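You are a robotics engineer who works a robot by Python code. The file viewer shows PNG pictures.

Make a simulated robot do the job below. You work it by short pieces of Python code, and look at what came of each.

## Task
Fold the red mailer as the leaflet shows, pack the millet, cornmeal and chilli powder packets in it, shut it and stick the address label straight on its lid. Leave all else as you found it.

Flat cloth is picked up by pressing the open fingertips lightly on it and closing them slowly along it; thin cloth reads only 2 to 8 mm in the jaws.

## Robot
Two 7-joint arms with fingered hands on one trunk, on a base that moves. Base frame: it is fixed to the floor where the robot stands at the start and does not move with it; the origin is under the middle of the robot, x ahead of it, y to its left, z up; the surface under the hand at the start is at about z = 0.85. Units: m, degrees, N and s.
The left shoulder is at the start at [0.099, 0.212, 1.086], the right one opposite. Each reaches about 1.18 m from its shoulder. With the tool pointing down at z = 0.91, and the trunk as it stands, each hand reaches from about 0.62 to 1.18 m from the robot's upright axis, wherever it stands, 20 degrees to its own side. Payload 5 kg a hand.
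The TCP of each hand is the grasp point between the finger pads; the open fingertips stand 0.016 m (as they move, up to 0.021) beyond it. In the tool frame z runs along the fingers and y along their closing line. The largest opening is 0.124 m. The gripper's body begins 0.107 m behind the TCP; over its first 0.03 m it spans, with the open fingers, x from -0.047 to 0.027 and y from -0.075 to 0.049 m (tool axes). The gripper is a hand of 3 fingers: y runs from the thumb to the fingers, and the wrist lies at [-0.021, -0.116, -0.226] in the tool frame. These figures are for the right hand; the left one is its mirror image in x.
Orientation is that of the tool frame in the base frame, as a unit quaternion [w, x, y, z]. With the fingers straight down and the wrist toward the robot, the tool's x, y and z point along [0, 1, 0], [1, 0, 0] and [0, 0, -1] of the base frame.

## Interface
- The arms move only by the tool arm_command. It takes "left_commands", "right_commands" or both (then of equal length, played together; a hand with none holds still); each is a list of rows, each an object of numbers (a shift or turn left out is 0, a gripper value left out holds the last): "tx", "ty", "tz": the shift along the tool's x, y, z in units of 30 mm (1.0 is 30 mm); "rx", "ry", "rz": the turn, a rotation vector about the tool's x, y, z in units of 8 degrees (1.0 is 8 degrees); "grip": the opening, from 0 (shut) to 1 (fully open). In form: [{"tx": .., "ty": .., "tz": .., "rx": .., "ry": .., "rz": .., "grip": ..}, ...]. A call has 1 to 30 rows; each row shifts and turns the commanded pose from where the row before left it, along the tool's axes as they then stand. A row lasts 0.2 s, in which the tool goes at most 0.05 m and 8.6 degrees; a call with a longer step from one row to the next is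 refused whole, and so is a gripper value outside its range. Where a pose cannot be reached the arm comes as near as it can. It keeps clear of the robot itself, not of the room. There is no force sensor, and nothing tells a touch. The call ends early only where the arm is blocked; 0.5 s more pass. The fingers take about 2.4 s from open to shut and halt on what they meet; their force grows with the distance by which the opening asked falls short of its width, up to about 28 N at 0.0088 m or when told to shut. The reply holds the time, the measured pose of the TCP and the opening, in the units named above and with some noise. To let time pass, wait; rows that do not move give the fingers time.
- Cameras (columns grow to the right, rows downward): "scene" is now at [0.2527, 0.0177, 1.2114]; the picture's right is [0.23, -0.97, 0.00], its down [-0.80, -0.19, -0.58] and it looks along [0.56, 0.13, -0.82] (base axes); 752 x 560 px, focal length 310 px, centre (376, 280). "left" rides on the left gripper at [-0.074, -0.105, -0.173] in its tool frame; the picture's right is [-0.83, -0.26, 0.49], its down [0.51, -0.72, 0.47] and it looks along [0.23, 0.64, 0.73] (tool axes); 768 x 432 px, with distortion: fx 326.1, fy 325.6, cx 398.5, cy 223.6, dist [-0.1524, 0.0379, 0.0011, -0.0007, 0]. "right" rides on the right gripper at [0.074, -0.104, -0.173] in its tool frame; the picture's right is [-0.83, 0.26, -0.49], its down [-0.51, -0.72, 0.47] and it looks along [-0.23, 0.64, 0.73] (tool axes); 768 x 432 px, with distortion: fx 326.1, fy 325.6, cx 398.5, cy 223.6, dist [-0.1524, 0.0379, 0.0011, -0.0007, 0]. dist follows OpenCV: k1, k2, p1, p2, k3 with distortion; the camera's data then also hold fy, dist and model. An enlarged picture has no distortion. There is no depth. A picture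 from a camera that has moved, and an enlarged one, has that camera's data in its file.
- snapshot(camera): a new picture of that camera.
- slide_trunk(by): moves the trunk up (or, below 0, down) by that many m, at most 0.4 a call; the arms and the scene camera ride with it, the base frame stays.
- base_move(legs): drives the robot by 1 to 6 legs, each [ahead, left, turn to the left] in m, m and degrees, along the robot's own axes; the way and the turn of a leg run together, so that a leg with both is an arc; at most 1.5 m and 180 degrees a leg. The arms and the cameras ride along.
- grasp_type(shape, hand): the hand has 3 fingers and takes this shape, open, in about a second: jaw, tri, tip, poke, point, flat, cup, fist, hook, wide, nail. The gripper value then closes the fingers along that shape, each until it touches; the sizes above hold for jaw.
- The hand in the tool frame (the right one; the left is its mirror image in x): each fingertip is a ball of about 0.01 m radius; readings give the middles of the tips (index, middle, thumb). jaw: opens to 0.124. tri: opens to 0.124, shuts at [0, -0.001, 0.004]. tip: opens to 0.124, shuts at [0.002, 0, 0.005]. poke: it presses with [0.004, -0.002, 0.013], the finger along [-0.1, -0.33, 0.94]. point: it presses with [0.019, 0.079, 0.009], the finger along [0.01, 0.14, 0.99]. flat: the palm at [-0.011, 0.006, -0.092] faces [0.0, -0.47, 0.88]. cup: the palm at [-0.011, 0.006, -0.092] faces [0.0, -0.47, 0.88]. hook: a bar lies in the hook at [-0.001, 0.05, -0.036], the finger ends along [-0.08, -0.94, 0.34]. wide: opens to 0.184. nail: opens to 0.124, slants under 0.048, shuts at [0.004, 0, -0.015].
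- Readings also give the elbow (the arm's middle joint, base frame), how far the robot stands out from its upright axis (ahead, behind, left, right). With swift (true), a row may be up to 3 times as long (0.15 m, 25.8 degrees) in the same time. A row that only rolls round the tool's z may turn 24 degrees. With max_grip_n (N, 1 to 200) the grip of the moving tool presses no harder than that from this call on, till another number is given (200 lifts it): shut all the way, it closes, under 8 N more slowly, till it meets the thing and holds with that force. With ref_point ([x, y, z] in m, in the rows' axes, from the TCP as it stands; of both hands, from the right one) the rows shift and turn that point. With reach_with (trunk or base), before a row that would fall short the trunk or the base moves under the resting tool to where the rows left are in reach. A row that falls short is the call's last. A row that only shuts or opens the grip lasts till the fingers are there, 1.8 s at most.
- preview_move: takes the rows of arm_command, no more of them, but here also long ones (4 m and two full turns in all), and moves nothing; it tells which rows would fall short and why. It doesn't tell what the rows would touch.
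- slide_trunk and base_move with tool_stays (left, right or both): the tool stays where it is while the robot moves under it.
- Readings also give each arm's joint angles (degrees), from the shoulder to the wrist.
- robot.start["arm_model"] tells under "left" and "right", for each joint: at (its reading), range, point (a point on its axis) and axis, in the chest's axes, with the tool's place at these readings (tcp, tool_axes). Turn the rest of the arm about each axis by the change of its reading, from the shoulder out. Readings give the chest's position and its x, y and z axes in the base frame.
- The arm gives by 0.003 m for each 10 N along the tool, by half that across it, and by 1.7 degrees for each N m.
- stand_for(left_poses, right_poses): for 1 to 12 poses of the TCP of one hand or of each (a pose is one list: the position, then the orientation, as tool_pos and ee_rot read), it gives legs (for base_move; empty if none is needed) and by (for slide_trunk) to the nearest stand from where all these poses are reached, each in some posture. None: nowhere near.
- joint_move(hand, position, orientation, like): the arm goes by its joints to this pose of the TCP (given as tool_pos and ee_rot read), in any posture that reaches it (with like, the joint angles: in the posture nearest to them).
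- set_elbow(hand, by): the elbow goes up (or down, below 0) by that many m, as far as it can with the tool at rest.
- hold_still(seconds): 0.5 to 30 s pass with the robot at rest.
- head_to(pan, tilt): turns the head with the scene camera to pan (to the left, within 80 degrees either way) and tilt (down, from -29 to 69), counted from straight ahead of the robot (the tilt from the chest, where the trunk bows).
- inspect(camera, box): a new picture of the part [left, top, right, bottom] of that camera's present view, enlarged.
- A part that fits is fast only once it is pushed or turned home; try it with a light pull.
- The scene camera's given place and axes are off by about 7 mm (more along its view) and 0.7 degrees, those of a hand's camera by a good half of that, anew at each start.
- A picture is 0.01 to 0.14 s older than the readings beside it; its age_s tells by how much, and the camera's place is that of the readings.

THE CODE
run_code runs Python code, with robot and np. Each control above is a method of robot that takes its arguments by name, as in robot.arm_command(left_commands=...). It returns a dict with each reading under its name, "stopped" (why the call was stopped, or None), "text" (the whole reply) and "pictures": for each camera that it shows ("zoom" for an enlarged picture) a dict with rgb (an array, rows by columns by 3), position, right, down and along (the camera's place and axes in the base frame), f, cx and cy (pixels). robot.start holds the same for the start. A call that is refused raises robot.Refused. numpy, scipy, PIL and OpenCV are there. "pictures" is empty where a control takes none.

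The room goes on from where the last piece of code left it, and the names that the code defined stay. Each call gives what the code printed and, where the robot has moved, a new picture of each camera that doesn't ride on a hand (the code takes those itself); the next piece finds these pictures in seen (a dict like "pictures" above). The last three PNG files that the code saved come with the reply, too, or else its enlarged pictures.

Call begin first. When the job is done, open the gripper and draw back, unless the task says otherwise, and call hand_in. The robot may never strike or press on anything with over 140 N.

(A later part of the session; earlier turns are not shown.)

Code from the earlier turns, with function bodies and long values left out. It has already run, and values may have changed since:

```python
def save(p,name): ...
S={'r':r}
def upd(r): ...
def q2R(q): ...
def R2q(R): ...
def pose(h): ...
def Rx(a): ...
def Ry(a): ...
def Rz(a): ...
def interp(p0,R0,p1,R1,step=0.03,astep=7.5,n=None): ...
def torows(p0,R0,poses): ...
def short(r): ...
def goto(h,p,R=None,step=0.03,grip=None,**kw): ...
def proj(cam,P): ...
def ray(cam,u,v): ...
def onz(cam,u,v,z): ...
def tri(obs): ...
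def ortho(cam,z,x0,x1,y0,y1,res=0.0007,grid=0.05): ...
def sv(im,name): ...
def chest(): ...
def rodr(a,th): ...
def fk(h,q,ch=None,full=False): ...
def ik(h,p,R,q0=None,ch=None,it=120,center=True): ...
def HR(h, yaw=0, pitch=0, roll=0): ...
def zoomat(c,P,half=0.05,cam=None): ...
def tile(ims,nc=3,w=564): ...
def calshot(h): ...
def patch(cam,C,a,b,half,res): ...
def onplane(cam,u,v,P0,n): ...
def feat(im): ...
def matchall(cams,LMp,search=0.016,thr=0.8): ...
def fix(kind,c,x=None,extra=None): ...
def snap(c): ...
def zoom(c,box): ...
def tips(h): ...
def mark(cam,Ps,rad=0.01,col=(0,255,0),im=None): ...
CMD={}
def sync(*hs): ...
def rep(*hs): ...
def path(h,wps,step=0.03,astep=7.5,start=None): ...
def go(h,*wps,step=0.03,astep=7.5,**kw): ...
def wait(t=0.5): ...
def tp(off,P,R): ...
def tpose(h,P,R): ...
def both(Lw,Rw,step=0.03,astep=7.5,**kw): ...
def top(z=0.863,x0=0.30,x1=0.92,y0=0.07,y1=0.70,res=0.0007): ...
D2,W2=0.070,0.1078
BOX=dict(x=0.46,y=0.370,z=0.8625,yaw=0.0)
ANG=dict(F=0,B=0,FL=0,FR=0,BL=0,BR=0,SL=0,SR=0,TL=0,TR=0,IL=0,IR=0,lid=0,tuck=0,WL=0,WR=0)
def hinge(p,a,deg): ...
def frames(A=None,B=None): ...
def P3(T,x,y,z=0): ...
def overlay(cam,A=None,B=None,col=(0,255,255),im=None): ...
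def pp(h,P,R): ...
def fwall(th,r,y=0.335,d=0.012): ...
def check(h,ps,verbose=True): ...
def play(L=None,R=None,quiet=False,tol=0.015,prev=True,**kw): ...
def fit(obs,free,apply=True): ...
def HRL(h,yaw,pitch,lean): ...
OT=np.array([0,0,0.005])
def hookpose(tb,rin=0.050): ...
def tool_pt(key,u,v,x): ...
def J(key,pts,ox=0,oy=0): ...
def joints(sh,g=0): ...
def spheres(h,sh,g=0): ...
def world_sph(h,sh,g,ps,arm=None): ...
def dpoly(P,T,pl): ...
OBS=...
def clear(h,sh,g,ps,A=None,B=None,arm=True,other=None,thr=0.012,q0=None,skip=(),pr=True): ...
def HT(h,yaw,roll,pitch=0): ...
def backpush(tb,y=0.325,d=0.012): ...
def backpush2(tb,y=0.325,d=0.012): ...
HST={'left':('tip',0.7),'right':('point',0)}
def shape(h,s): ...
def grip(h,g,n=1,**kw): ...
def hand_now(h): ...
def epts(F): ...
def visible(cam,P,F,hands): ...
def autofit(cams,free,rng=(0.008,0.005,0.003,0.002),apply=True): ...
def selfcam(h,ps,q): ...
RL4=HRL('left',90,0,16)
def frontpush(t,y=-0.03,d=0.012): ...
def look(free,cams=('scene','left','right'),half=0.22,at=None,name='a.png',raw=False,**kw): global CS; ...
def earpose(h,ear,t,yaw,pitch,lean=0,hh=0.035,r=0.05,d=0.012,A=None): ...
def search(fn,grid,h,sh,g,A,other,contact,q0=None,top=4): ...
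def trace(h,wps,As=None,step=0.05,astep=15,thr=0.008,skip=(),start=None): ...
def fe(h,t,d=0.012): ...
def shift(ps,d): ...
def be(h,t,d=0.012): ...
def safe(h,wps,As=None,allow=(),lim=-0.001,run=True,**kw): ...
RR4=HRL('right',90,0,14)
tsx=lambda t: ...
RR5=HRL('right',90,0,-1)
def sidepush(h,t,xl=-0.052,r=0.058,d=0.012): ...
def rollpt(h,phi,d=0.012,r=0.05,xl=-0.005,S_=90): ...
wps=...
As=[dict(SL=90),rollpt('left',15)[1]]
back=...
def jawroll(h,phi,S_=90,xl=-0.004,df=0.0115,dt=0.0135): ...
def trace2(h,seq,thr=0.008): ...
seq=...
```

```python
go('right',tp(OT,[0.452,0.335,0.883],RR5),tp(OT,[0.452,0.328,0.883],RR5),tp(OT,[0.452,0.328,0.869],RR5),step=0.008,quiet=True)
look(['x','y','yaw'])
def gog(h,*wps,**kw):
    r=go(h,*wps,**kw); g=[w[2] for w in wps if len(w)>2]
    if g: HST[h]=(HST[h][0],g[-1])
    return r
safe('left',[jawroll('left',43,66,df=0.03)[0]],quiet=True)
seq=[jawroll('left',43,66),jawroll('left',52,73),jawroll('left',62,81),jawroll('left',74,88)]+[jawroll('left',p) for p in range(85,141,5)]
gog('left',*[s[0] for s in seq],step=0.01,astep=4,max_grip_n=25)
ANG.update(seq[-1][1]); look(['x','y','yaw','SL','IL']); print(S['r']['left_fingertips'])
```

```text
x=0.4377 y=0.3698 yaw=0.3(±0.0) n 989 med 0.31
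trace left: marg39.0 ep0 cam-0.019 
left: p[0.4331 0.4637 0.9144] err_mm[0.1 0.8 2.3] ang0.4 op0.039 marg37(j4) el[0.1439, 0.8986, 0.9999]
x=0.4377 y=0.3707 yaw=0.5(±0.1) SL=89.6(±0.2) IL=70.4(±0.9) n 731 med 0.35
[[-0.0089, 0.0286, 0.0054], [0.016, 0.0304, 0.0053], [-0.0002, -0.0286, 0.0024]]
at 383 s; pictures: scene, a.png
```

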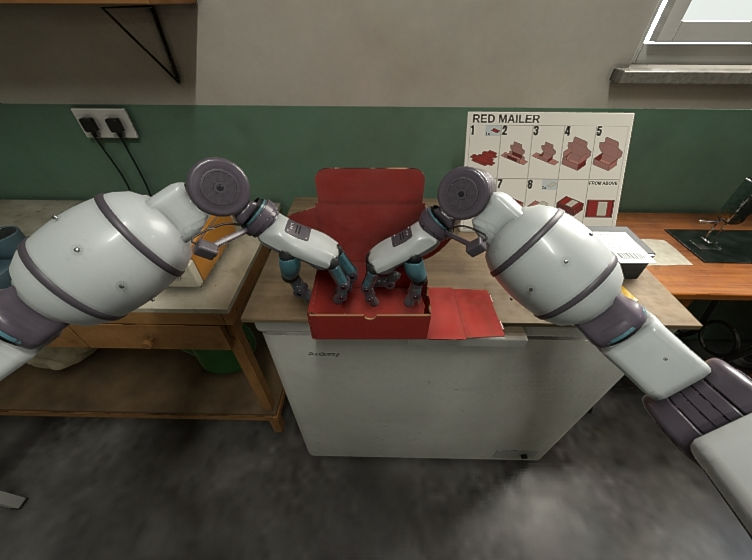

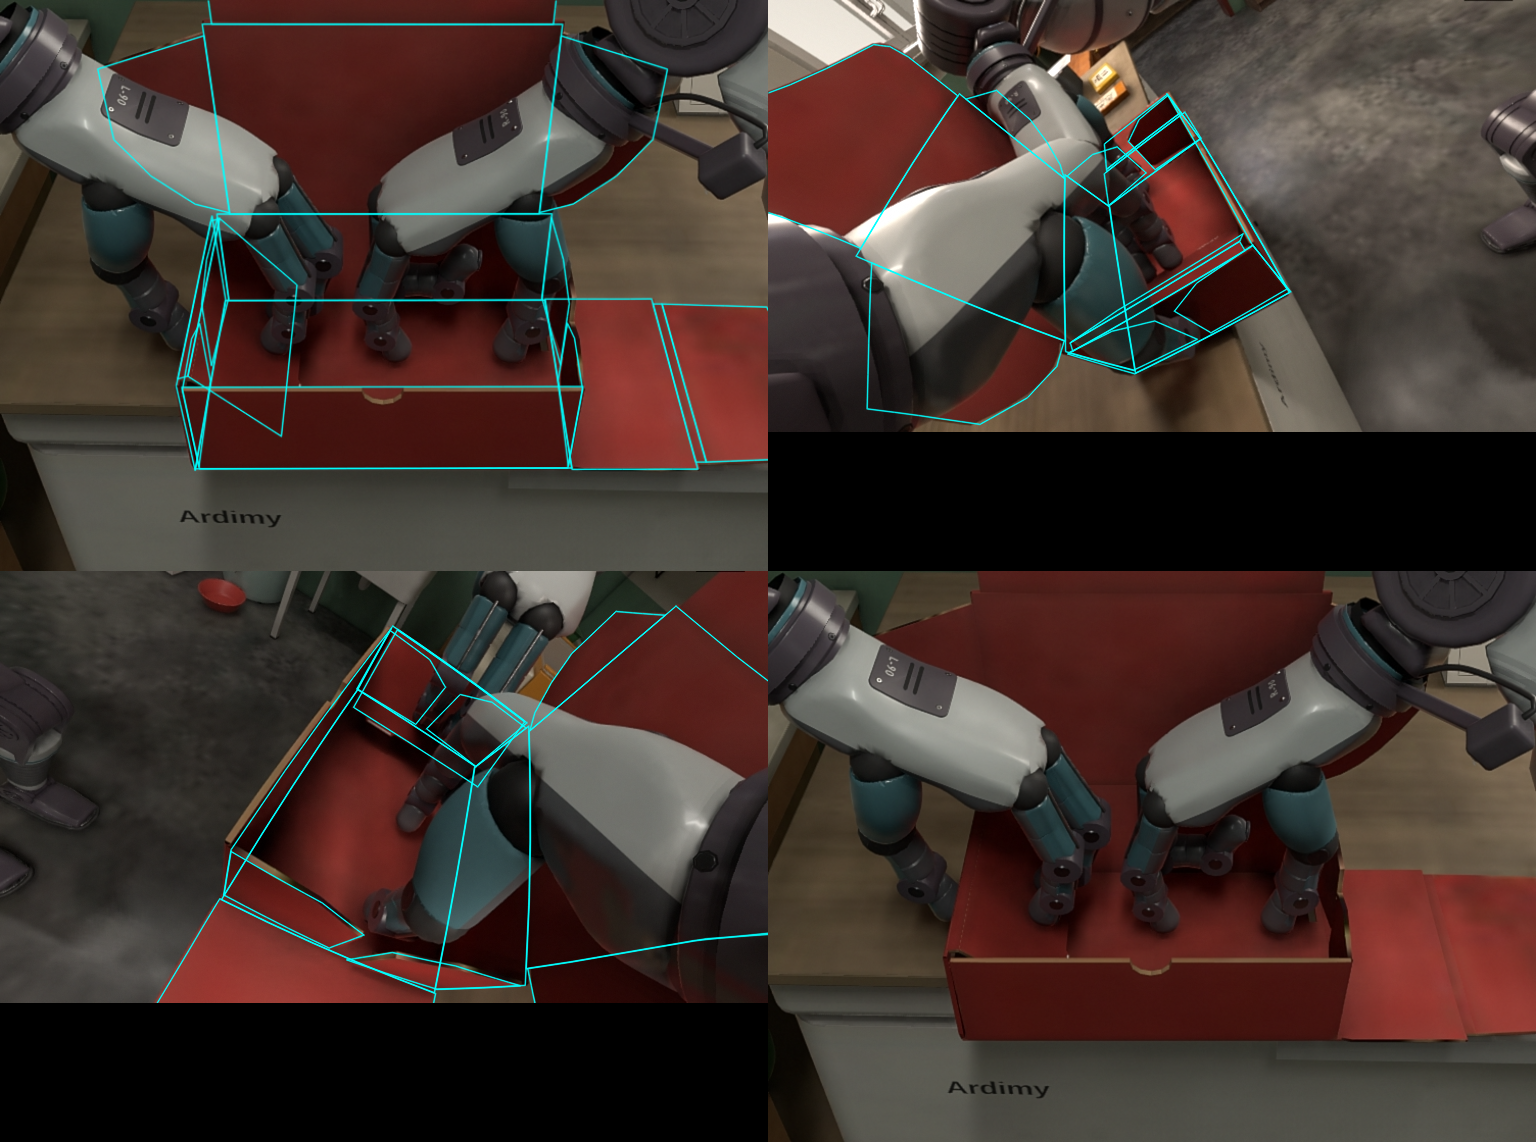

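```python
seq=[jawroll('left',p) for p in range(144,181,4)]
gog('left',*[s[0] for s in seq],step=0.01,astep=4); print(S['r']['left_fingertips'])
grip('left',0.0,1); wait(); rep('left'); print(S['r']['left_fingertips'],tips('left').round(4))
ANG.update(SL=90,TL=90,IL=90); look(['x','y','yaw','SL'])
z1=zoomat('scene',[0.46,0.47,0.89],0.07); z2=zoomat('right',[0.43,0.47,0.875],0.07)
sv(tile([z1['rgb'],z2['rgb']],2,768),'b.png')
```

```text
left: p[0.4336 0.4775 0.9018] err_mm[1.2 1.5 3.7] ang0.7 op0.0185 marg33(j6) el[0.1677, 0.884, 1.0199]
[[-0.0085, 0.0126, 0.0025], [0.0154, 0.0137, 0.0016], [-0.0001, -0.0122, 0.0009]]
left: p[0.432  0.4754 0.9029] err_mm[-0.4 -0.6  4.8] ang0.7 op0.0137 marg33(j6) el[0.1688, 0.886, 1.0209]
[[-0.0083, 0.0118, 0.0037], [0.0154, 0.0136, 0.0031], [-0.0004, -0.0121, 0.0014]] [[0.4242 0.4642 0.897 ]
 [0.4478 0.4626 0.8988]
 [0.4314 0.4876 0.9032]]
x=0.4385 y=0.3701 yaw=0.3(±0.1) SL=89.5(±0.3) n 718 med 0.4
at 387 s; pictures: scene, a.png, b.png
```

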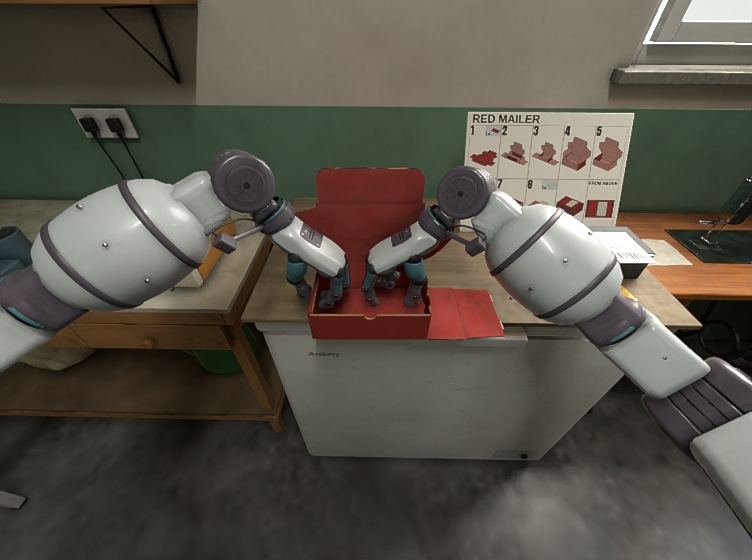

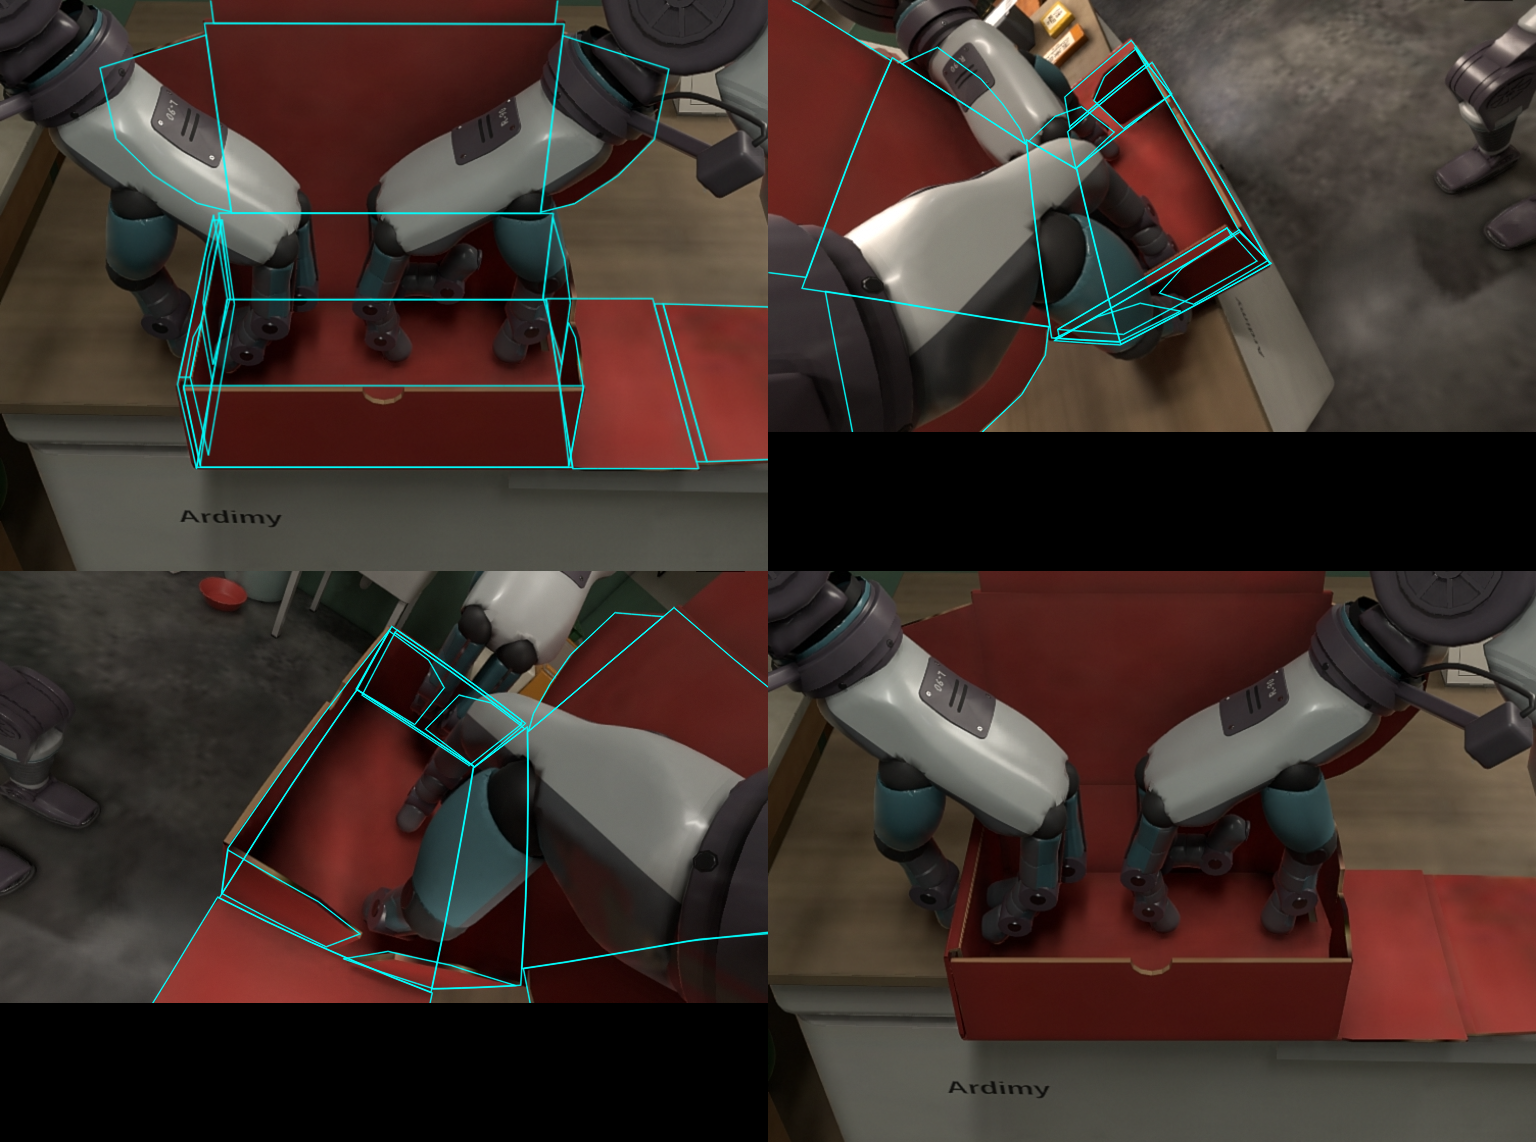

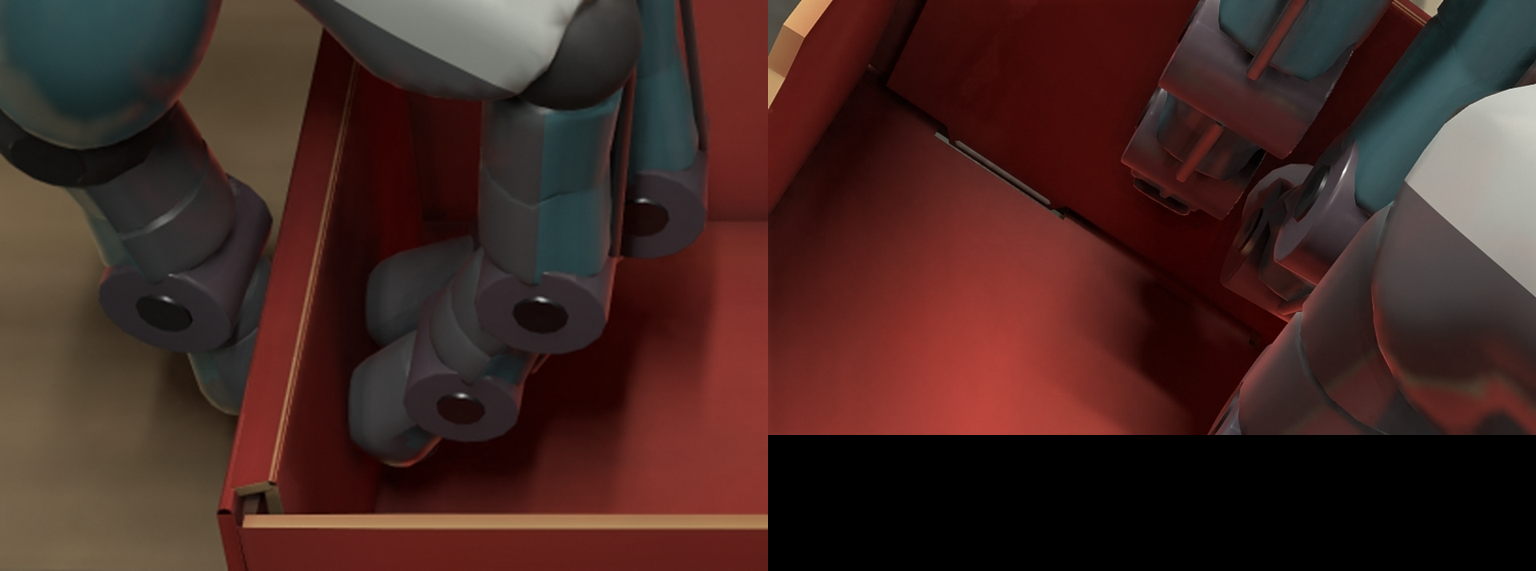

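```python
p,R=CMD['left']
gog('left',(p,R,0.1),(p,R,0.15),(p,R,0.2),(p,R,0.25),(p,R,0.3),(p,R,0.3),quiet=True); wait(1.0); rep('left')
z1=zoomat('scene',[0.46,0.47,0.89],0.07); z2=zoomat('right',[0.415,0.47,0.866],0.04)
sv(tile([z1['rgb'],z2['rgb']],2,768),'b.png')
```

```text
left: p[0.4325 0.4779 0.8989] err_mm[0.1 1.9 0.8] ang0.5 op0.0377 marg33(j6) el[0.1632, 0.8832, 1.0182]
at 391 s; pictures: scene, b.png
```

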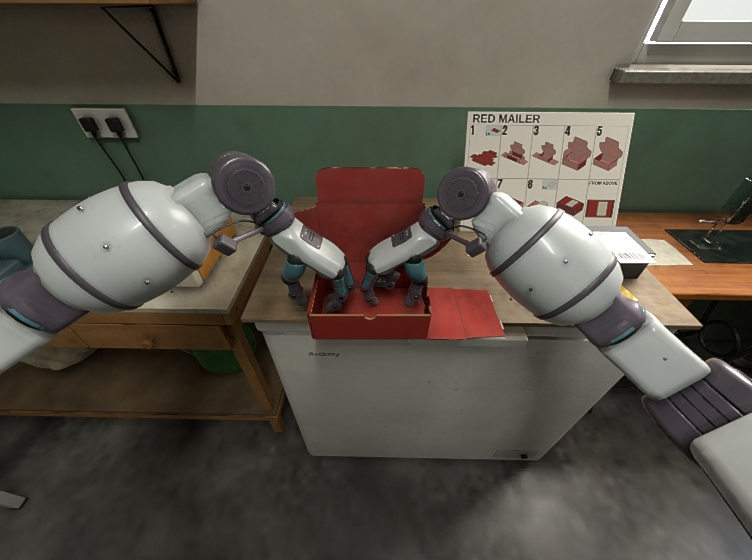

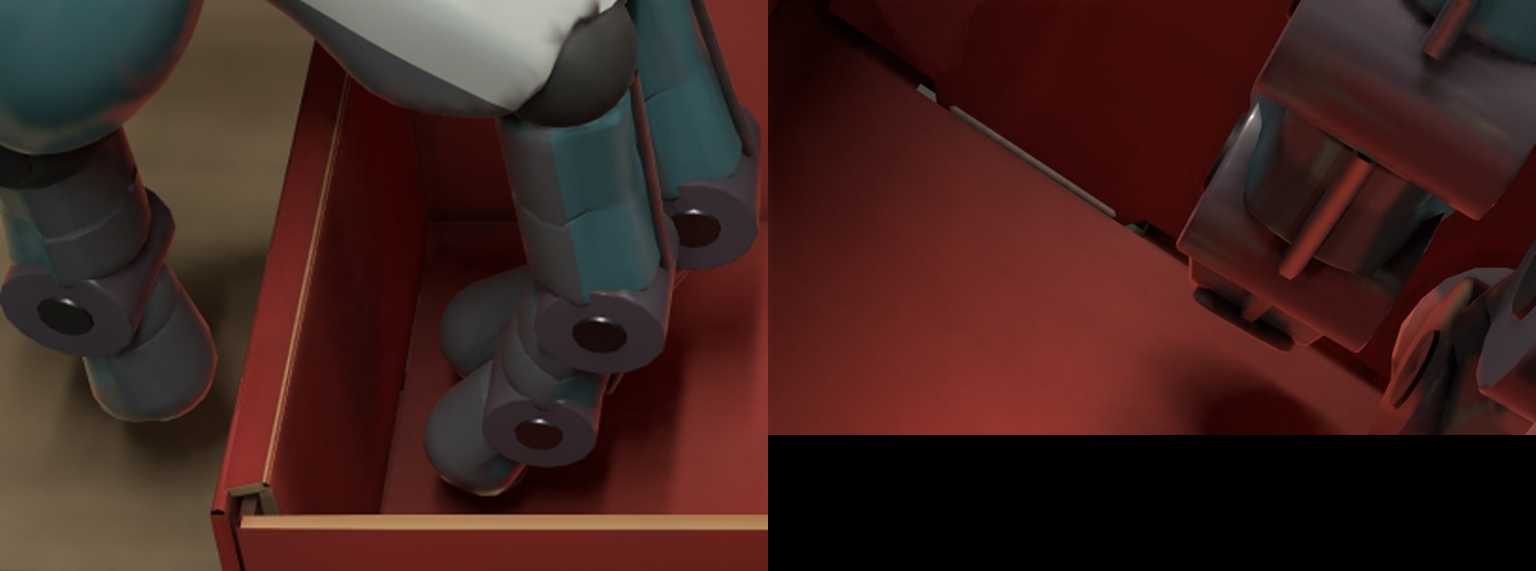

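```python
OBS['handle']=([0.393,0.05,0.79],[0.42,0.30,0.834])
ANG.update(SL=89,TL=85,IL=96)
gog('left',(CMD['left'][0]+[0,0,0.075],CMD['left'][1]),([0.42,0.54,1.0],HRL('left',85,0,10)),quiet=True)
go('right',tp(OT,[0.452,0.328,0.885],RR5),tp(OT,[0.445,0.335,0.89],RR4),quiet=True)
safe('right',[tp(OT,[0.43,0.335,0.97],RR4),([0.41,0.17,0.98],HR('right',65,20))],quiet=True)
shape('right','point'); shape('left','tip'); grip('left',0.4); wait()
look(['x','y','yaw','F','B','lid','FR','BR','SL'],name='b.png')
RL5=HRL('left',90,0,-1)
safe('left',[tp(OT,[0.43,0.405,0.98],RL4),tp(OT,[0.445,0.405,0.89],RL4)],quiet=True)
go('left',tp(OT,[0.452,0.409,0.886],RL5),quiet=True); go('left',tp(OT,[0.452,0.409,0.869],RL5),step=0.008)
look(['x','y','yaw','F','B','lid','FR','BR'])
ts=list(range(-8,89,8))
e=[pp('right',[0.325,0.18,0.92],HR('right',58,45)),sidepush('right',-14,xl=-0.112),sidepush('right',-14,xl=-0.064)]
w=trace('right',e+[sidepush('right',t,tsx(t)) for t in ts],[{}]*3+[dict(SR=max(t,0)) for t in ts])
```

```text
trace right: marg26.0 ep0 cam0.015 
x=0.4378 y=0.3706 yaw=0.5(±0.0) F=87.3(±0.1) B=86.3(±0.3) lid=4.5(±0.4) FR=87.9(±0.4) BR=84.8(±0.4) SL=89.5(±0.2) n 1216 med 0.27
trace left: marg28.0 ep0 cam0.006 IL/t2:4@1 IL/t1:5@1 TL/t2:5@1 TL/t1:5@1 IL/t3:7@1
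left: p[0.4521 0.4084 0.8826] err_mm[ 0.  -0.6  8.6] ang0.5 op0.049 marg38(j6) el[0.1883, 0.8421, 0.9887]
x=0.4376 y=0.3718 yaw=0.1(±0.1) F=87.4(±0.2) B=85.5(±0.4) lid=6.3(±0.7) FR=87.9(±0.4) BR=84.9(±0.4) n 918 med 0.33
trace right: marg20.0 ep0 cam0.007 TR/i2:-5@4 TR/idip:-5@4 SR/i2:-5@4 SR/idip:-5@4 IR/i2:-4@4 IR/idip:-4@4 SR/itip:-2@4 handle/m1:-1@5 handle/m2:-1@5 FR/itip:2@15 IR/i1:3@6 handle/mdip:4@7 handle/itip:5@3 TR/itip:6@15
at 408 s; pictures: scene, b.png, a.png
```

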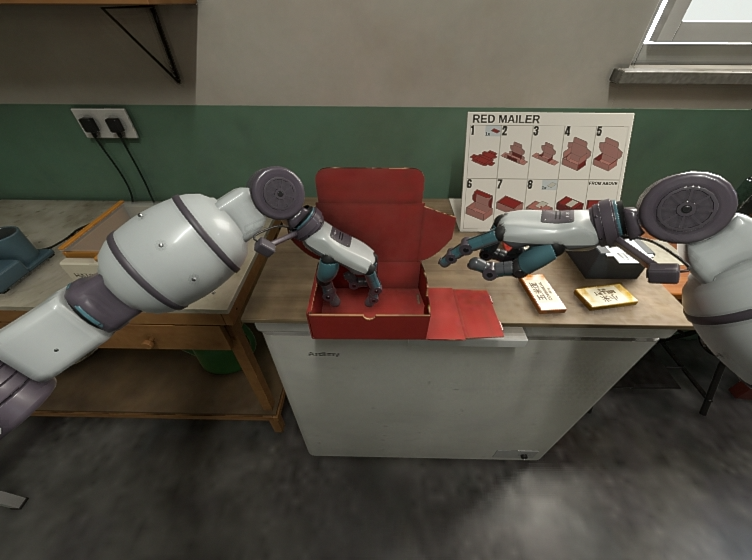

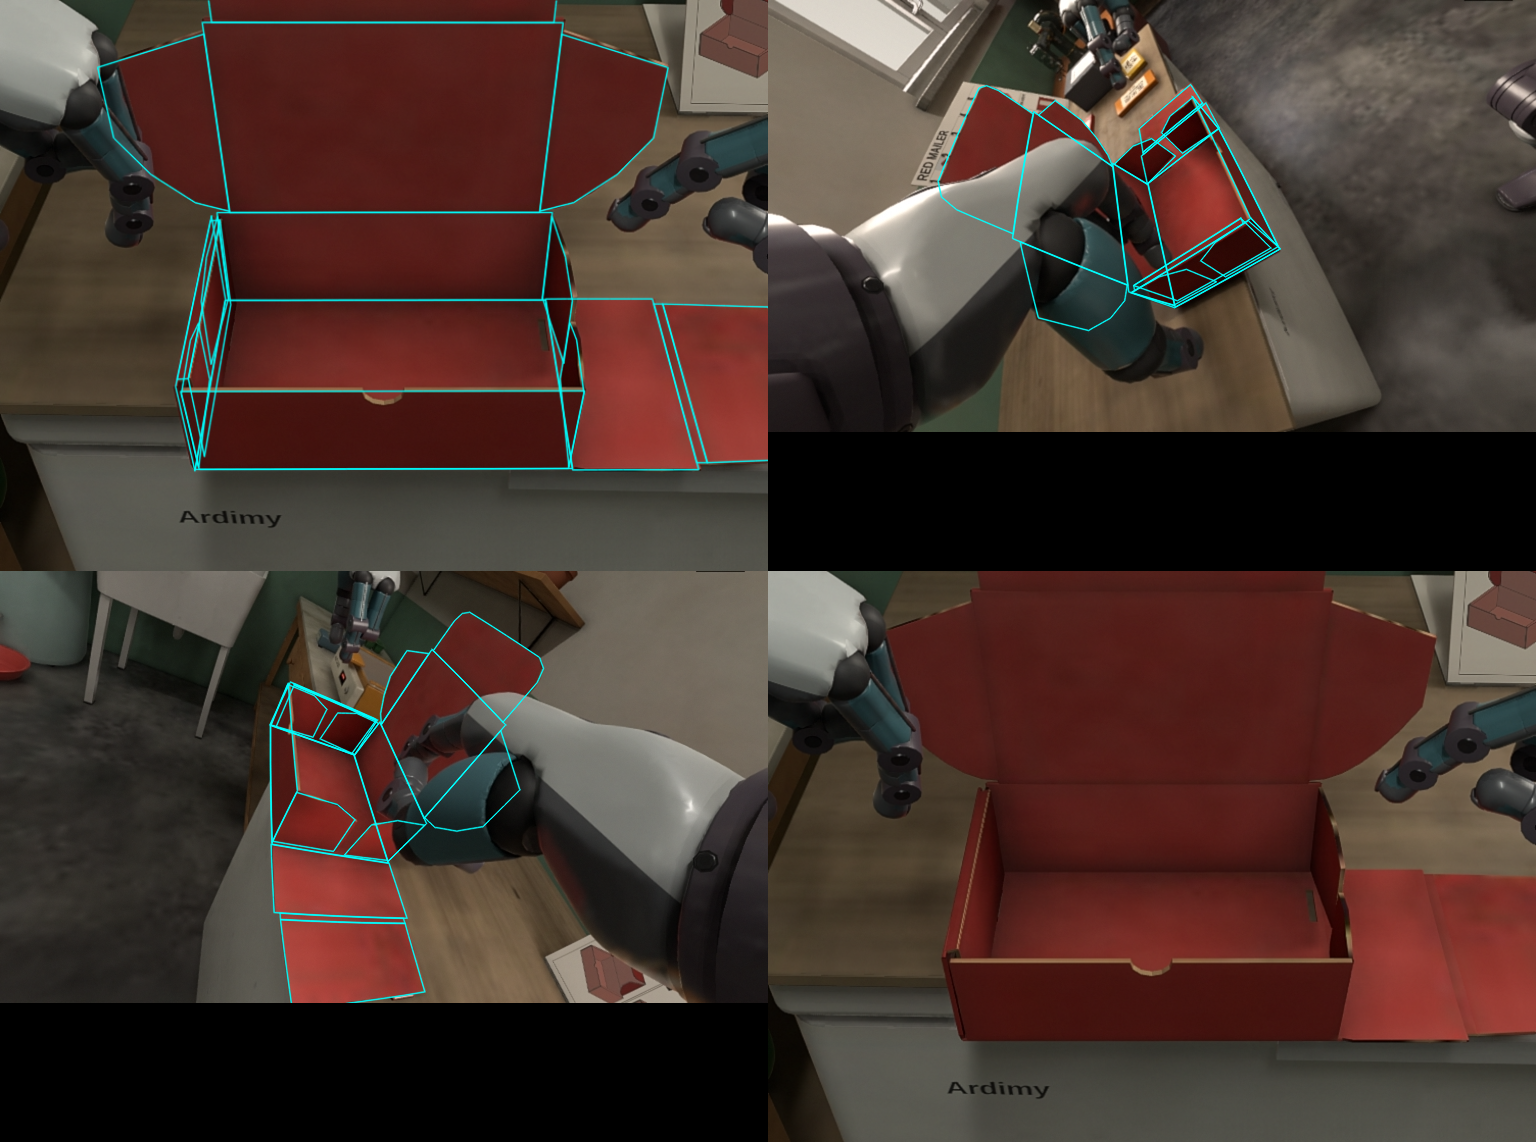

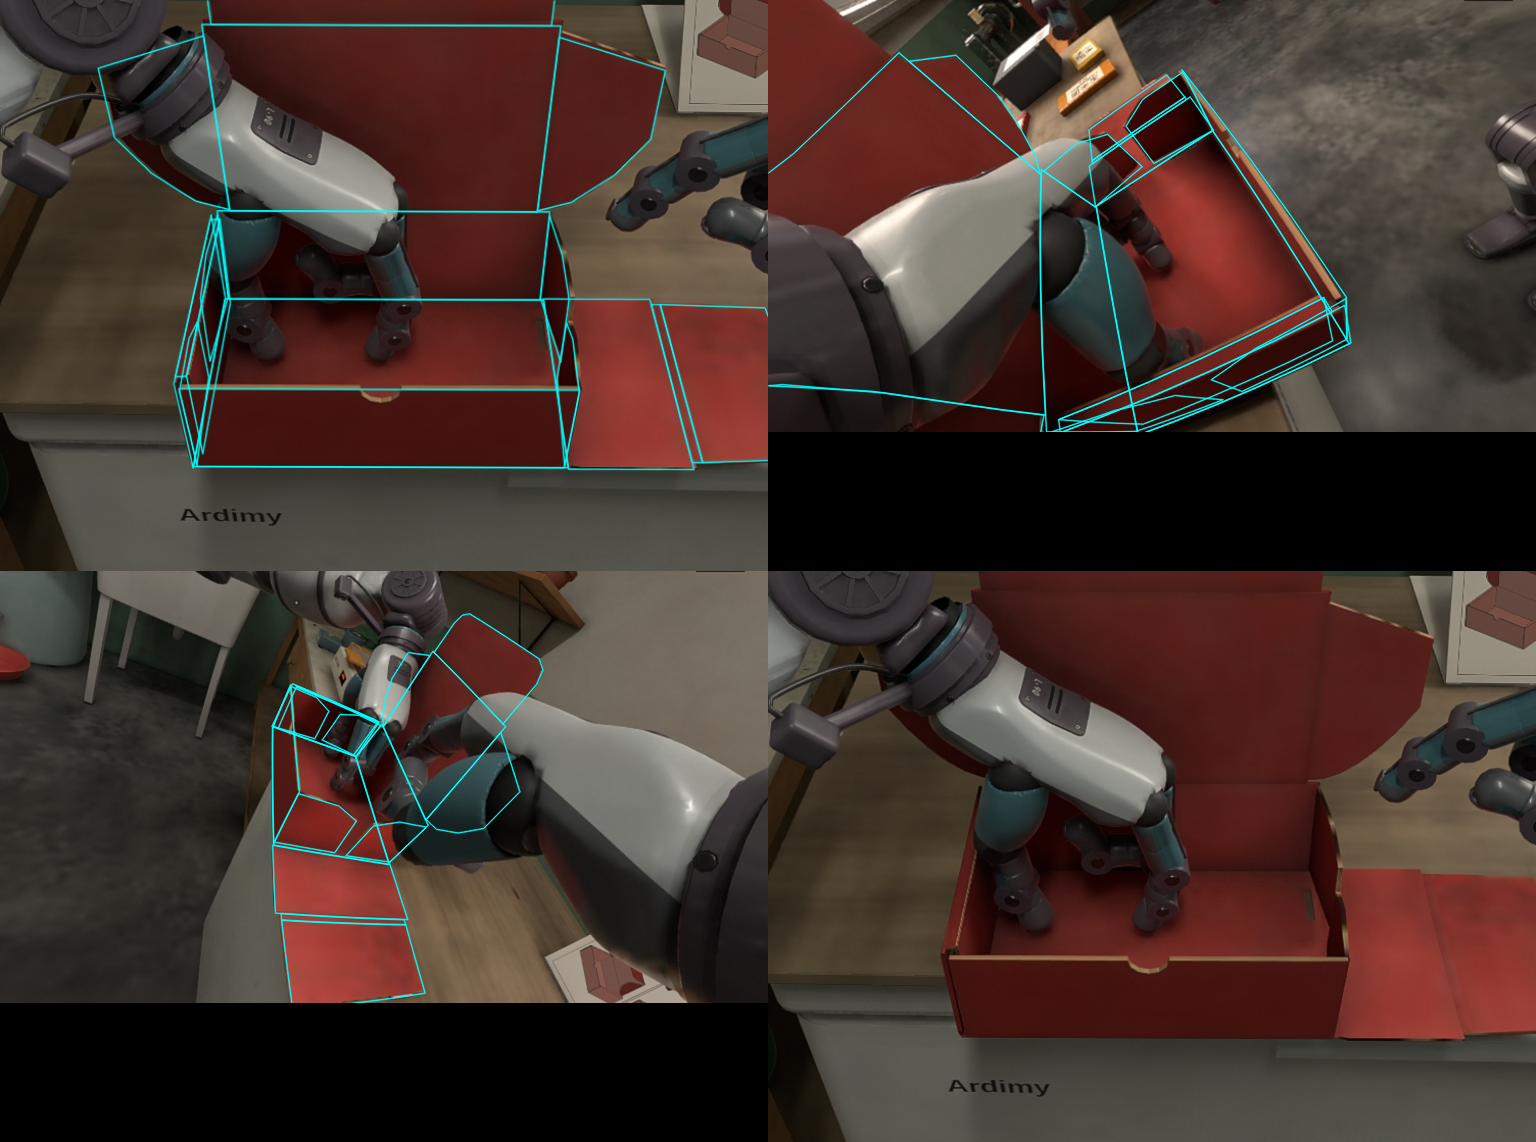

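```python
def sidepush(h,t,xl=-0.052,r=0.058,d=0.012):
    n='L' if h=='left' else 'R'; s=1 if n=='L' else -1
    P=P3(frames({'S'+n:t})['S'+n],xl,s*(W2+r),-d)
    return pp(h,P,HR(h,np.interp(t,[15,70],[47,66]),np.interp(t,[0,80],[68,28])))
tsx=lambda t:np.interp(t,[12,48,88],[-0.059,-0.045,-0.015])
ts=list(range(-8,89,8))+[91]
e=[pp('right',[0.325,0.18,0.92],HR('right',52,45)),sidepush('right',-14,xl=-0.112),sidepush('right',-14,xl=-0.064)]
safe('right',e+[sidepush('right',t,tsx(t)) for t in ts],[{}]*3+[dict(SR=max(t,0)) for t in ts],allow=('SR','TR','IR','FR'),lim=0.003,run=False)
go('right',*e)
go('right',*[sidepush('right',t,tsx(t)) for t in ts],step=0.012)
ANG.update(SR=90); look(['x','y','yaw','SR','TR','B','F'],name='b.png')
wps=[pp('right',rollpt('right',0,r=0.0,d=0.012)[0],HR('right',70,28)),pp('right',rollpt('right',15,r=0.03)[0],HR('right',72,28))];As=[dict(SR=90),rollpt('right',15)[1]]
for phi in range(30,91,10):
    P,A=rollpt('right',phi); wps.append(pp('right',P,HR('right',75,np.interp(phi,[50,90],[25,15])))); As.append(A)
ANG.update(TR=0)
safe('right',wps,As,allow=('IR','TR','SR'),step=0.012)
ANG.update(TR=45,IR=43); look(['x','y','yaw','SR','IR','B','F'])
```

```text
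trace right: marg16.0 ep0 cam0.017 SR/i2:-5@4 SR/idip:-5@4 TR/i2:-4@4 TR/idip:-4@4 IR/i2:-2@6 IR/idip:-2@6 SR/itip:-2@4 FR/itip:-2@16 TR/itip:6@7 handle/itip:6@3 FR/idip:6@16 IR/i1:7@8
right: p[0.3676 0.1766 0.7619] err_mm[-0.5  0.8 -1. ] ang0.2 op0.0 marg37(j4) el[-0.2291, 0.0115, 0.7305]
right: p[0.4119 0.1809 0.8837] err_mm[-0.3 -0.3  0.8] ang0.4 op0.119 marg29(j4) el[-0.0254, -0.2144, 0.9029]
x=0.4391 y=0.3719 yaw=0.0(±0.1) SR=93.1(±0.3) TR=-4.5(±0.6) B=85.3(±0.1) F=89.7(±0.2) n 855 med 0.41
trace right: marg33.0 ep0 cam0.018 IR/itip:-1@0 TR/itip:-1@0 SR/itip:1@0 IR/idip:6@0
right: p[0.4327 0.2407 0.9319] err_mm[-0.4  1.4  2. ] ang0.6 op0.0001 marg33(j4) el[0.0896, -0.1787, 0.9343]
x=0.4374 y=0.3780 yaw=-0.0(±0.1) SR=89.6(±0.3) IR=41.0(±0.7) B=85.3(±0.1) F=90.5(±0.2) n 722 med 0.35
at 419 s; pictures: scene, b.png, a.png
```

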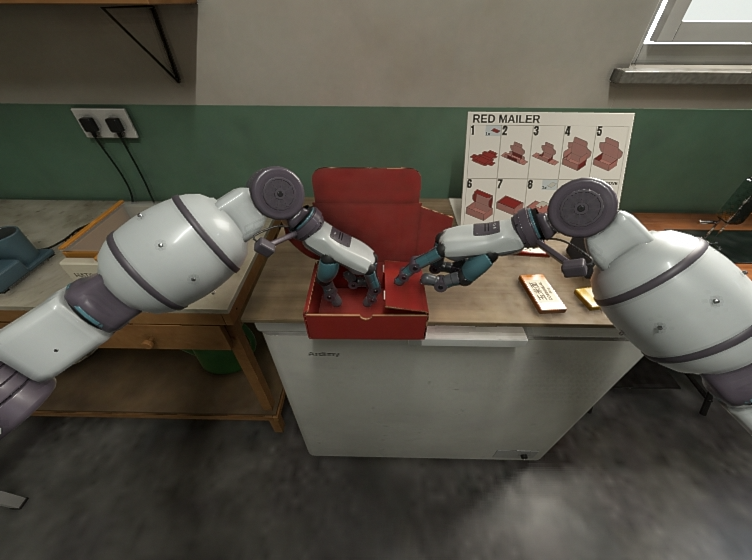

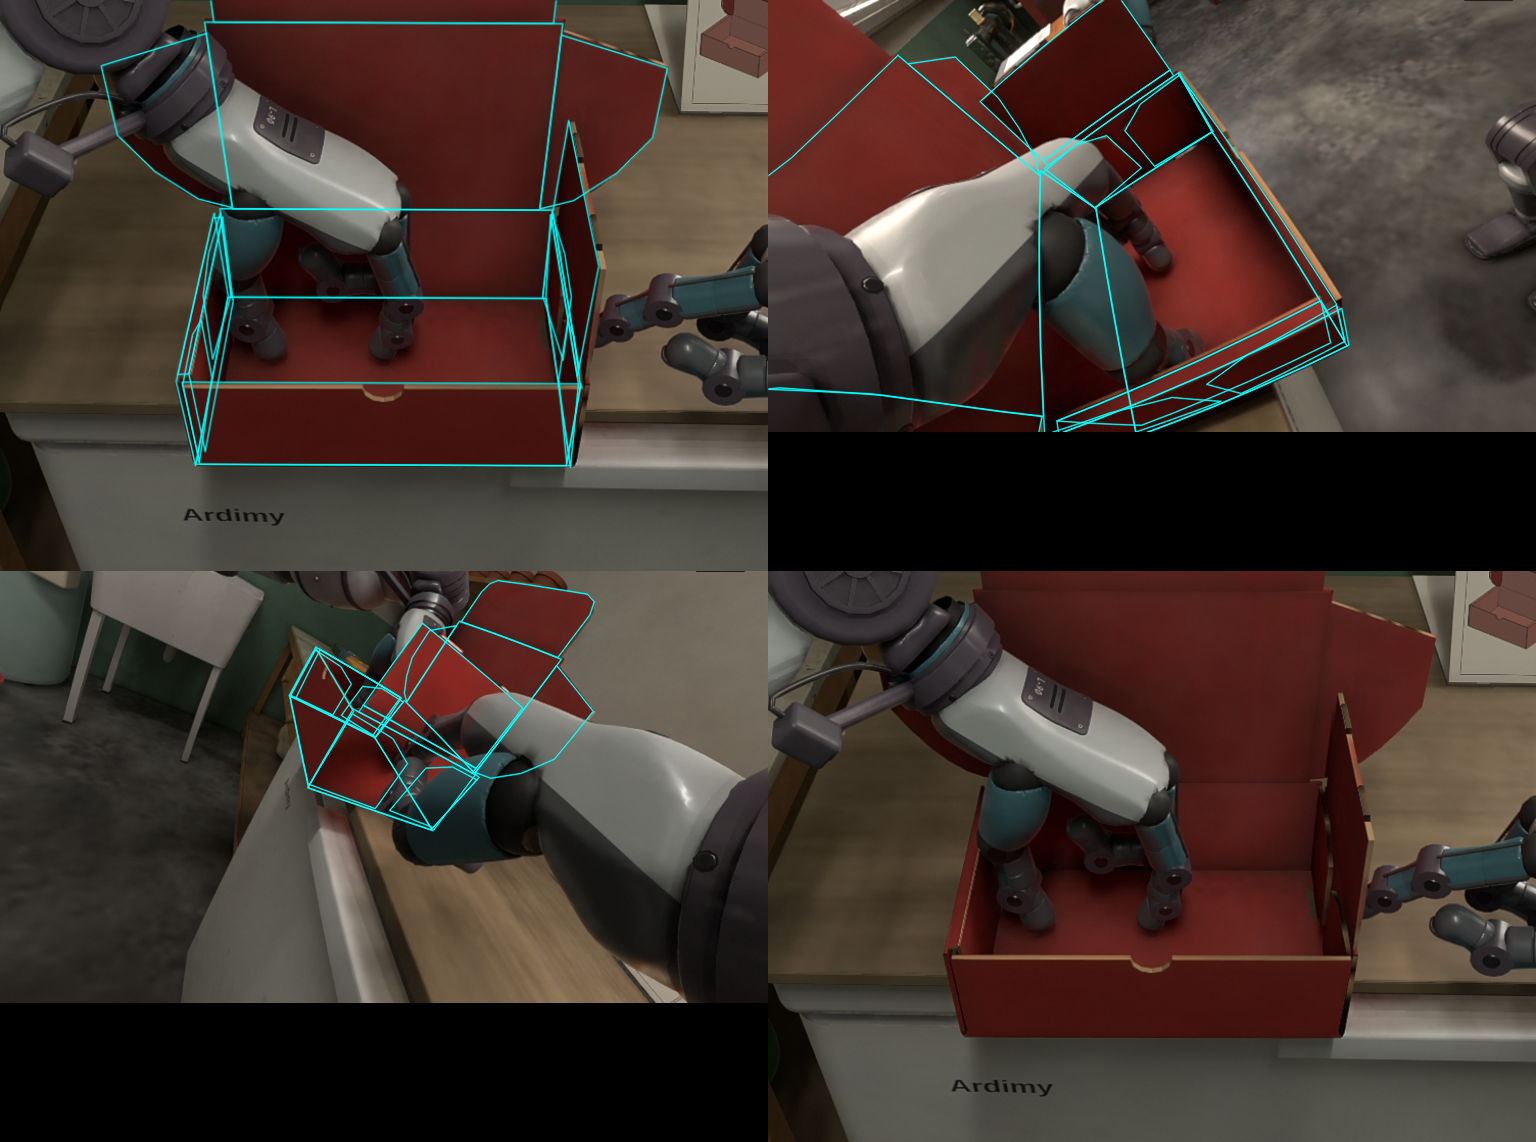

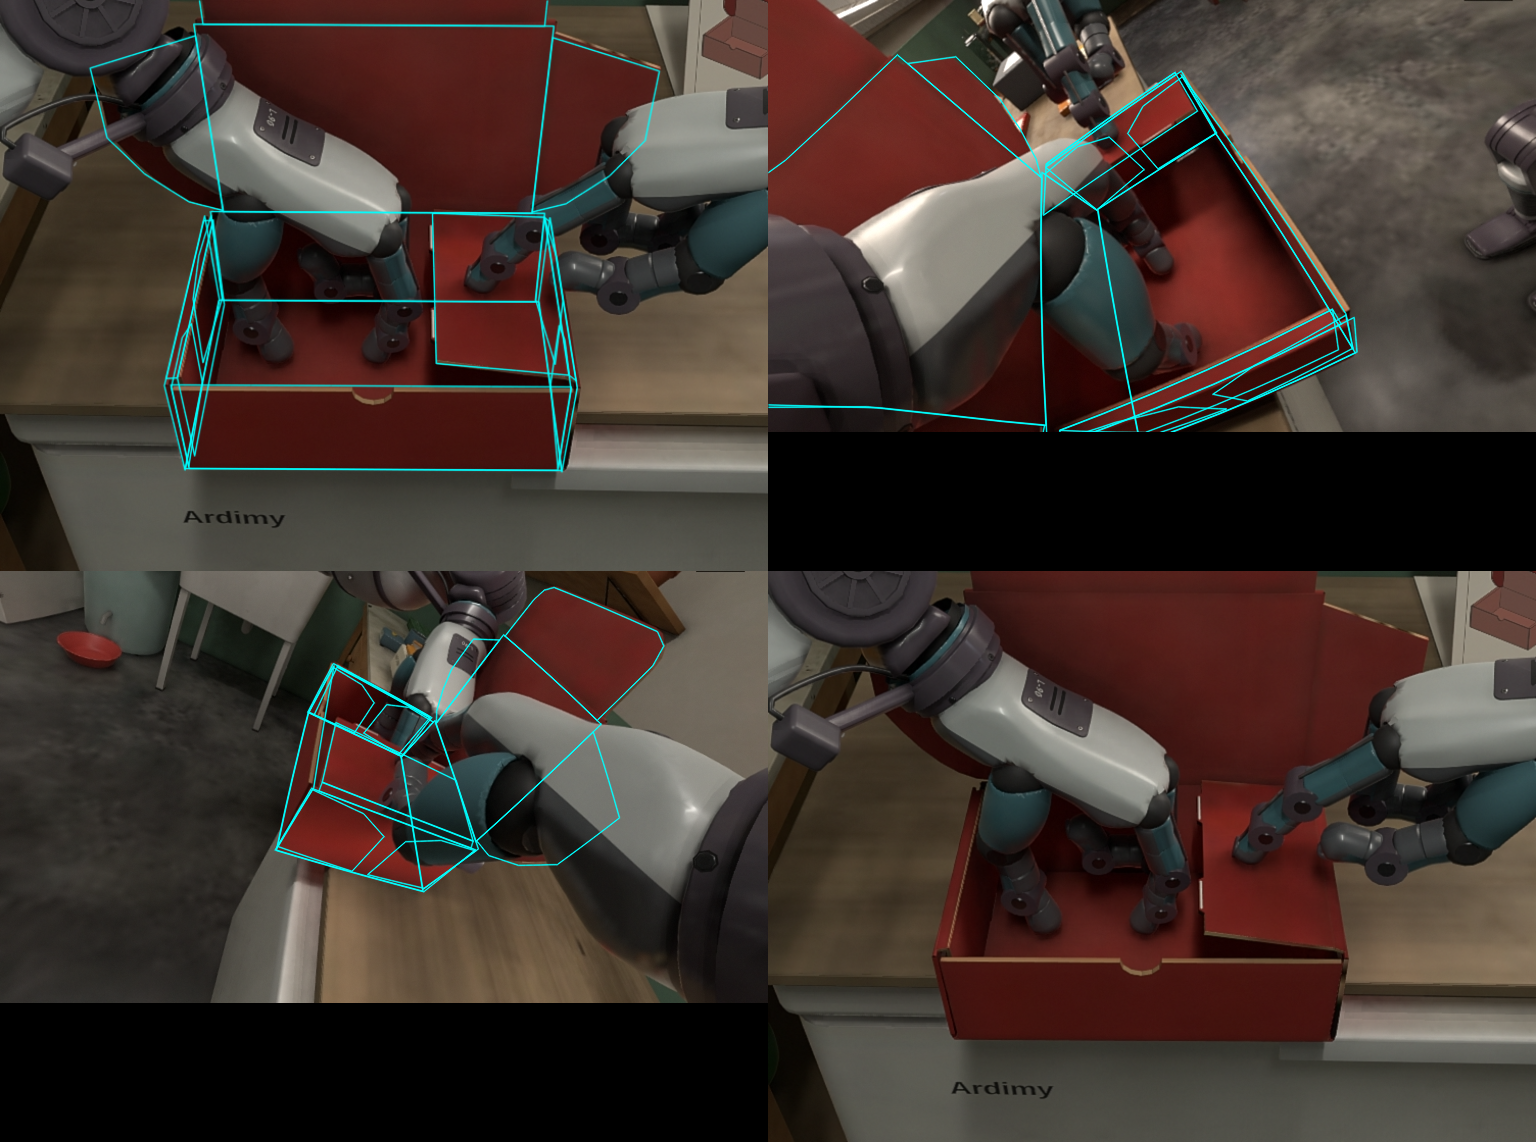

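```python
back=[pp('right',rollpt('right',p)[0],HR('right',75,np.interp(p,[50,90],[25,15]))) for p in(80,70,55,40)]+[pp('right',rollpt('right',30,S_=s_)[0],HR('right',75,28)) for s_ in(80,65,52)]
go('right',*back,step=0.015,quiet=True)
go('right',shift(CMD['right'],[0,-0.04,0.03]),quiet=True)
shape('right','jaw'); grip('right',0.51)
yy=BOX['y']+0.041
go('left',tp(OT,[0.452,0.409,0.884],RL5),tp(OT,[0.452,yy,0.884],RL5),tp(OT,[0.452,yy,0.869],RL5),step=0.008); wait()
ANG.update(SR=64,TR=20,IR=17); look(['x','y','yaw','SR','IR','FR','BR'],rng=(0.02,0.012,0.008,0.004,0.002))
p0=ANG['TR']+ANG['IR']; s0=ANG['SR']
seq=[jawroll('right',p0,s0,df=0.03),jawroll('right',p0,s0),jawroll('right',52,73),jawroll('right',62,81),jawroll('right',74,88)]+[jawroll('right',p) for p in range(85,181,8)]+[jawroll('right',180)]
trace2('right',seq[::2])
```

```text
left: p[0.452  0.4185 0.8803] err_mm[-0.1 -0.5  6.3] ang0.4 op0.0495 marg38(j6) el[0.1842, 0.8487, 0.9926]
x=0.4372 y=0.3813 yaw=-0.4(±0.0) SR=64.8(±0.2) IR=22.1(±0.5) FR=87.9(±0.5) BR=86.9(±0.4) n 962 med 0.29
{'SR': 65, 'TR': 21, 'IR': 21} g 0.51   ep0.0 m40 q[64, 44, -20, 101, 118, -75, -61]  
{'SR': 73, 'TR': 26, 'IR': 26} g 0.51   ep0.0 m41 q[66, 43, -24, 103, 116, -71, -59]  IR/mtip:-0 IR/itip:0 IR/mdip:6 IR/idip:7
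{'SR': 88, 'TR': 37, 'IR': 37} g 0.51   ep0.0 m41 q[67, 40, -28, 103, 113, -67, -58]  IR/itip:-1 IR/mtip:0
{'SR': 90, 'TR': 46, 'IR': 46} g 0.46   ep0.0 m40 q[70, 42, -33, 104, 109, -66, -55]  IR/itip:-2 IR/mtip:0 SR/ttip:2 FR/ttip:2 BR/ttip:5 IR/idip:8
{'SR': 90, 'TR': 54, 'IR': 54} g 0.41   ep0.0 m38 q[77, 44, -41, 106, 103, -67, -48]  IR/itip:-2 IR/mtip:0 SR/ttip:2 FR/ttip:2 BR/ttip:5 IR/idip:7
{'SR': 90, 'TR': 62, 'IR': 62} g 0.36   ep0.0 m37 q[84, 44, -49, 107, 97, -70, -42]  IR/itip:-2 IR/mtip:-0 SR/ttip:1 FR/ttip:1 BR/ttip:6 IR/idip:7
{'SR': 90, 'TR': 70, 'IR': 70} g 0.3   ep0.0 m37 q[90, 44, -56, 107, 94, -72, -37]  IR/itip:-2 IR/mtip:-0 FR/ttip:1 SR/ttip:1 BR/ttip:6 IR/idip:6 other/m1:7 other/m2:8 SR/t3:8
{'SR': 90, 'TR': 78, 'IR': 78} g 0.22   ep0.0 m36 q[95, 44, -62, 108, 91, -73, -34]  IR/itip:-2 IR/mtip:-1 FR/ttip:0 SR/ttip:0 IR/idip:5 BR/ttip:5 FR/t3:6 SR/t3:7 other/m1:7
{'SR': 90, 'TR': 86, 'IR': 86} g 0.13   ep0.0 m37 q[99, 44, -68, 107, 90, -74, -32]  IR/mtip:-4 IR/itip:-3 FR/ttip:-2 SR/ttip:-2 IR/idip:3 FR/t3:4 SR/t3:4 BR/ttip:4 IR/mdip:7
at 427 s; pictures: scene, a.png
```

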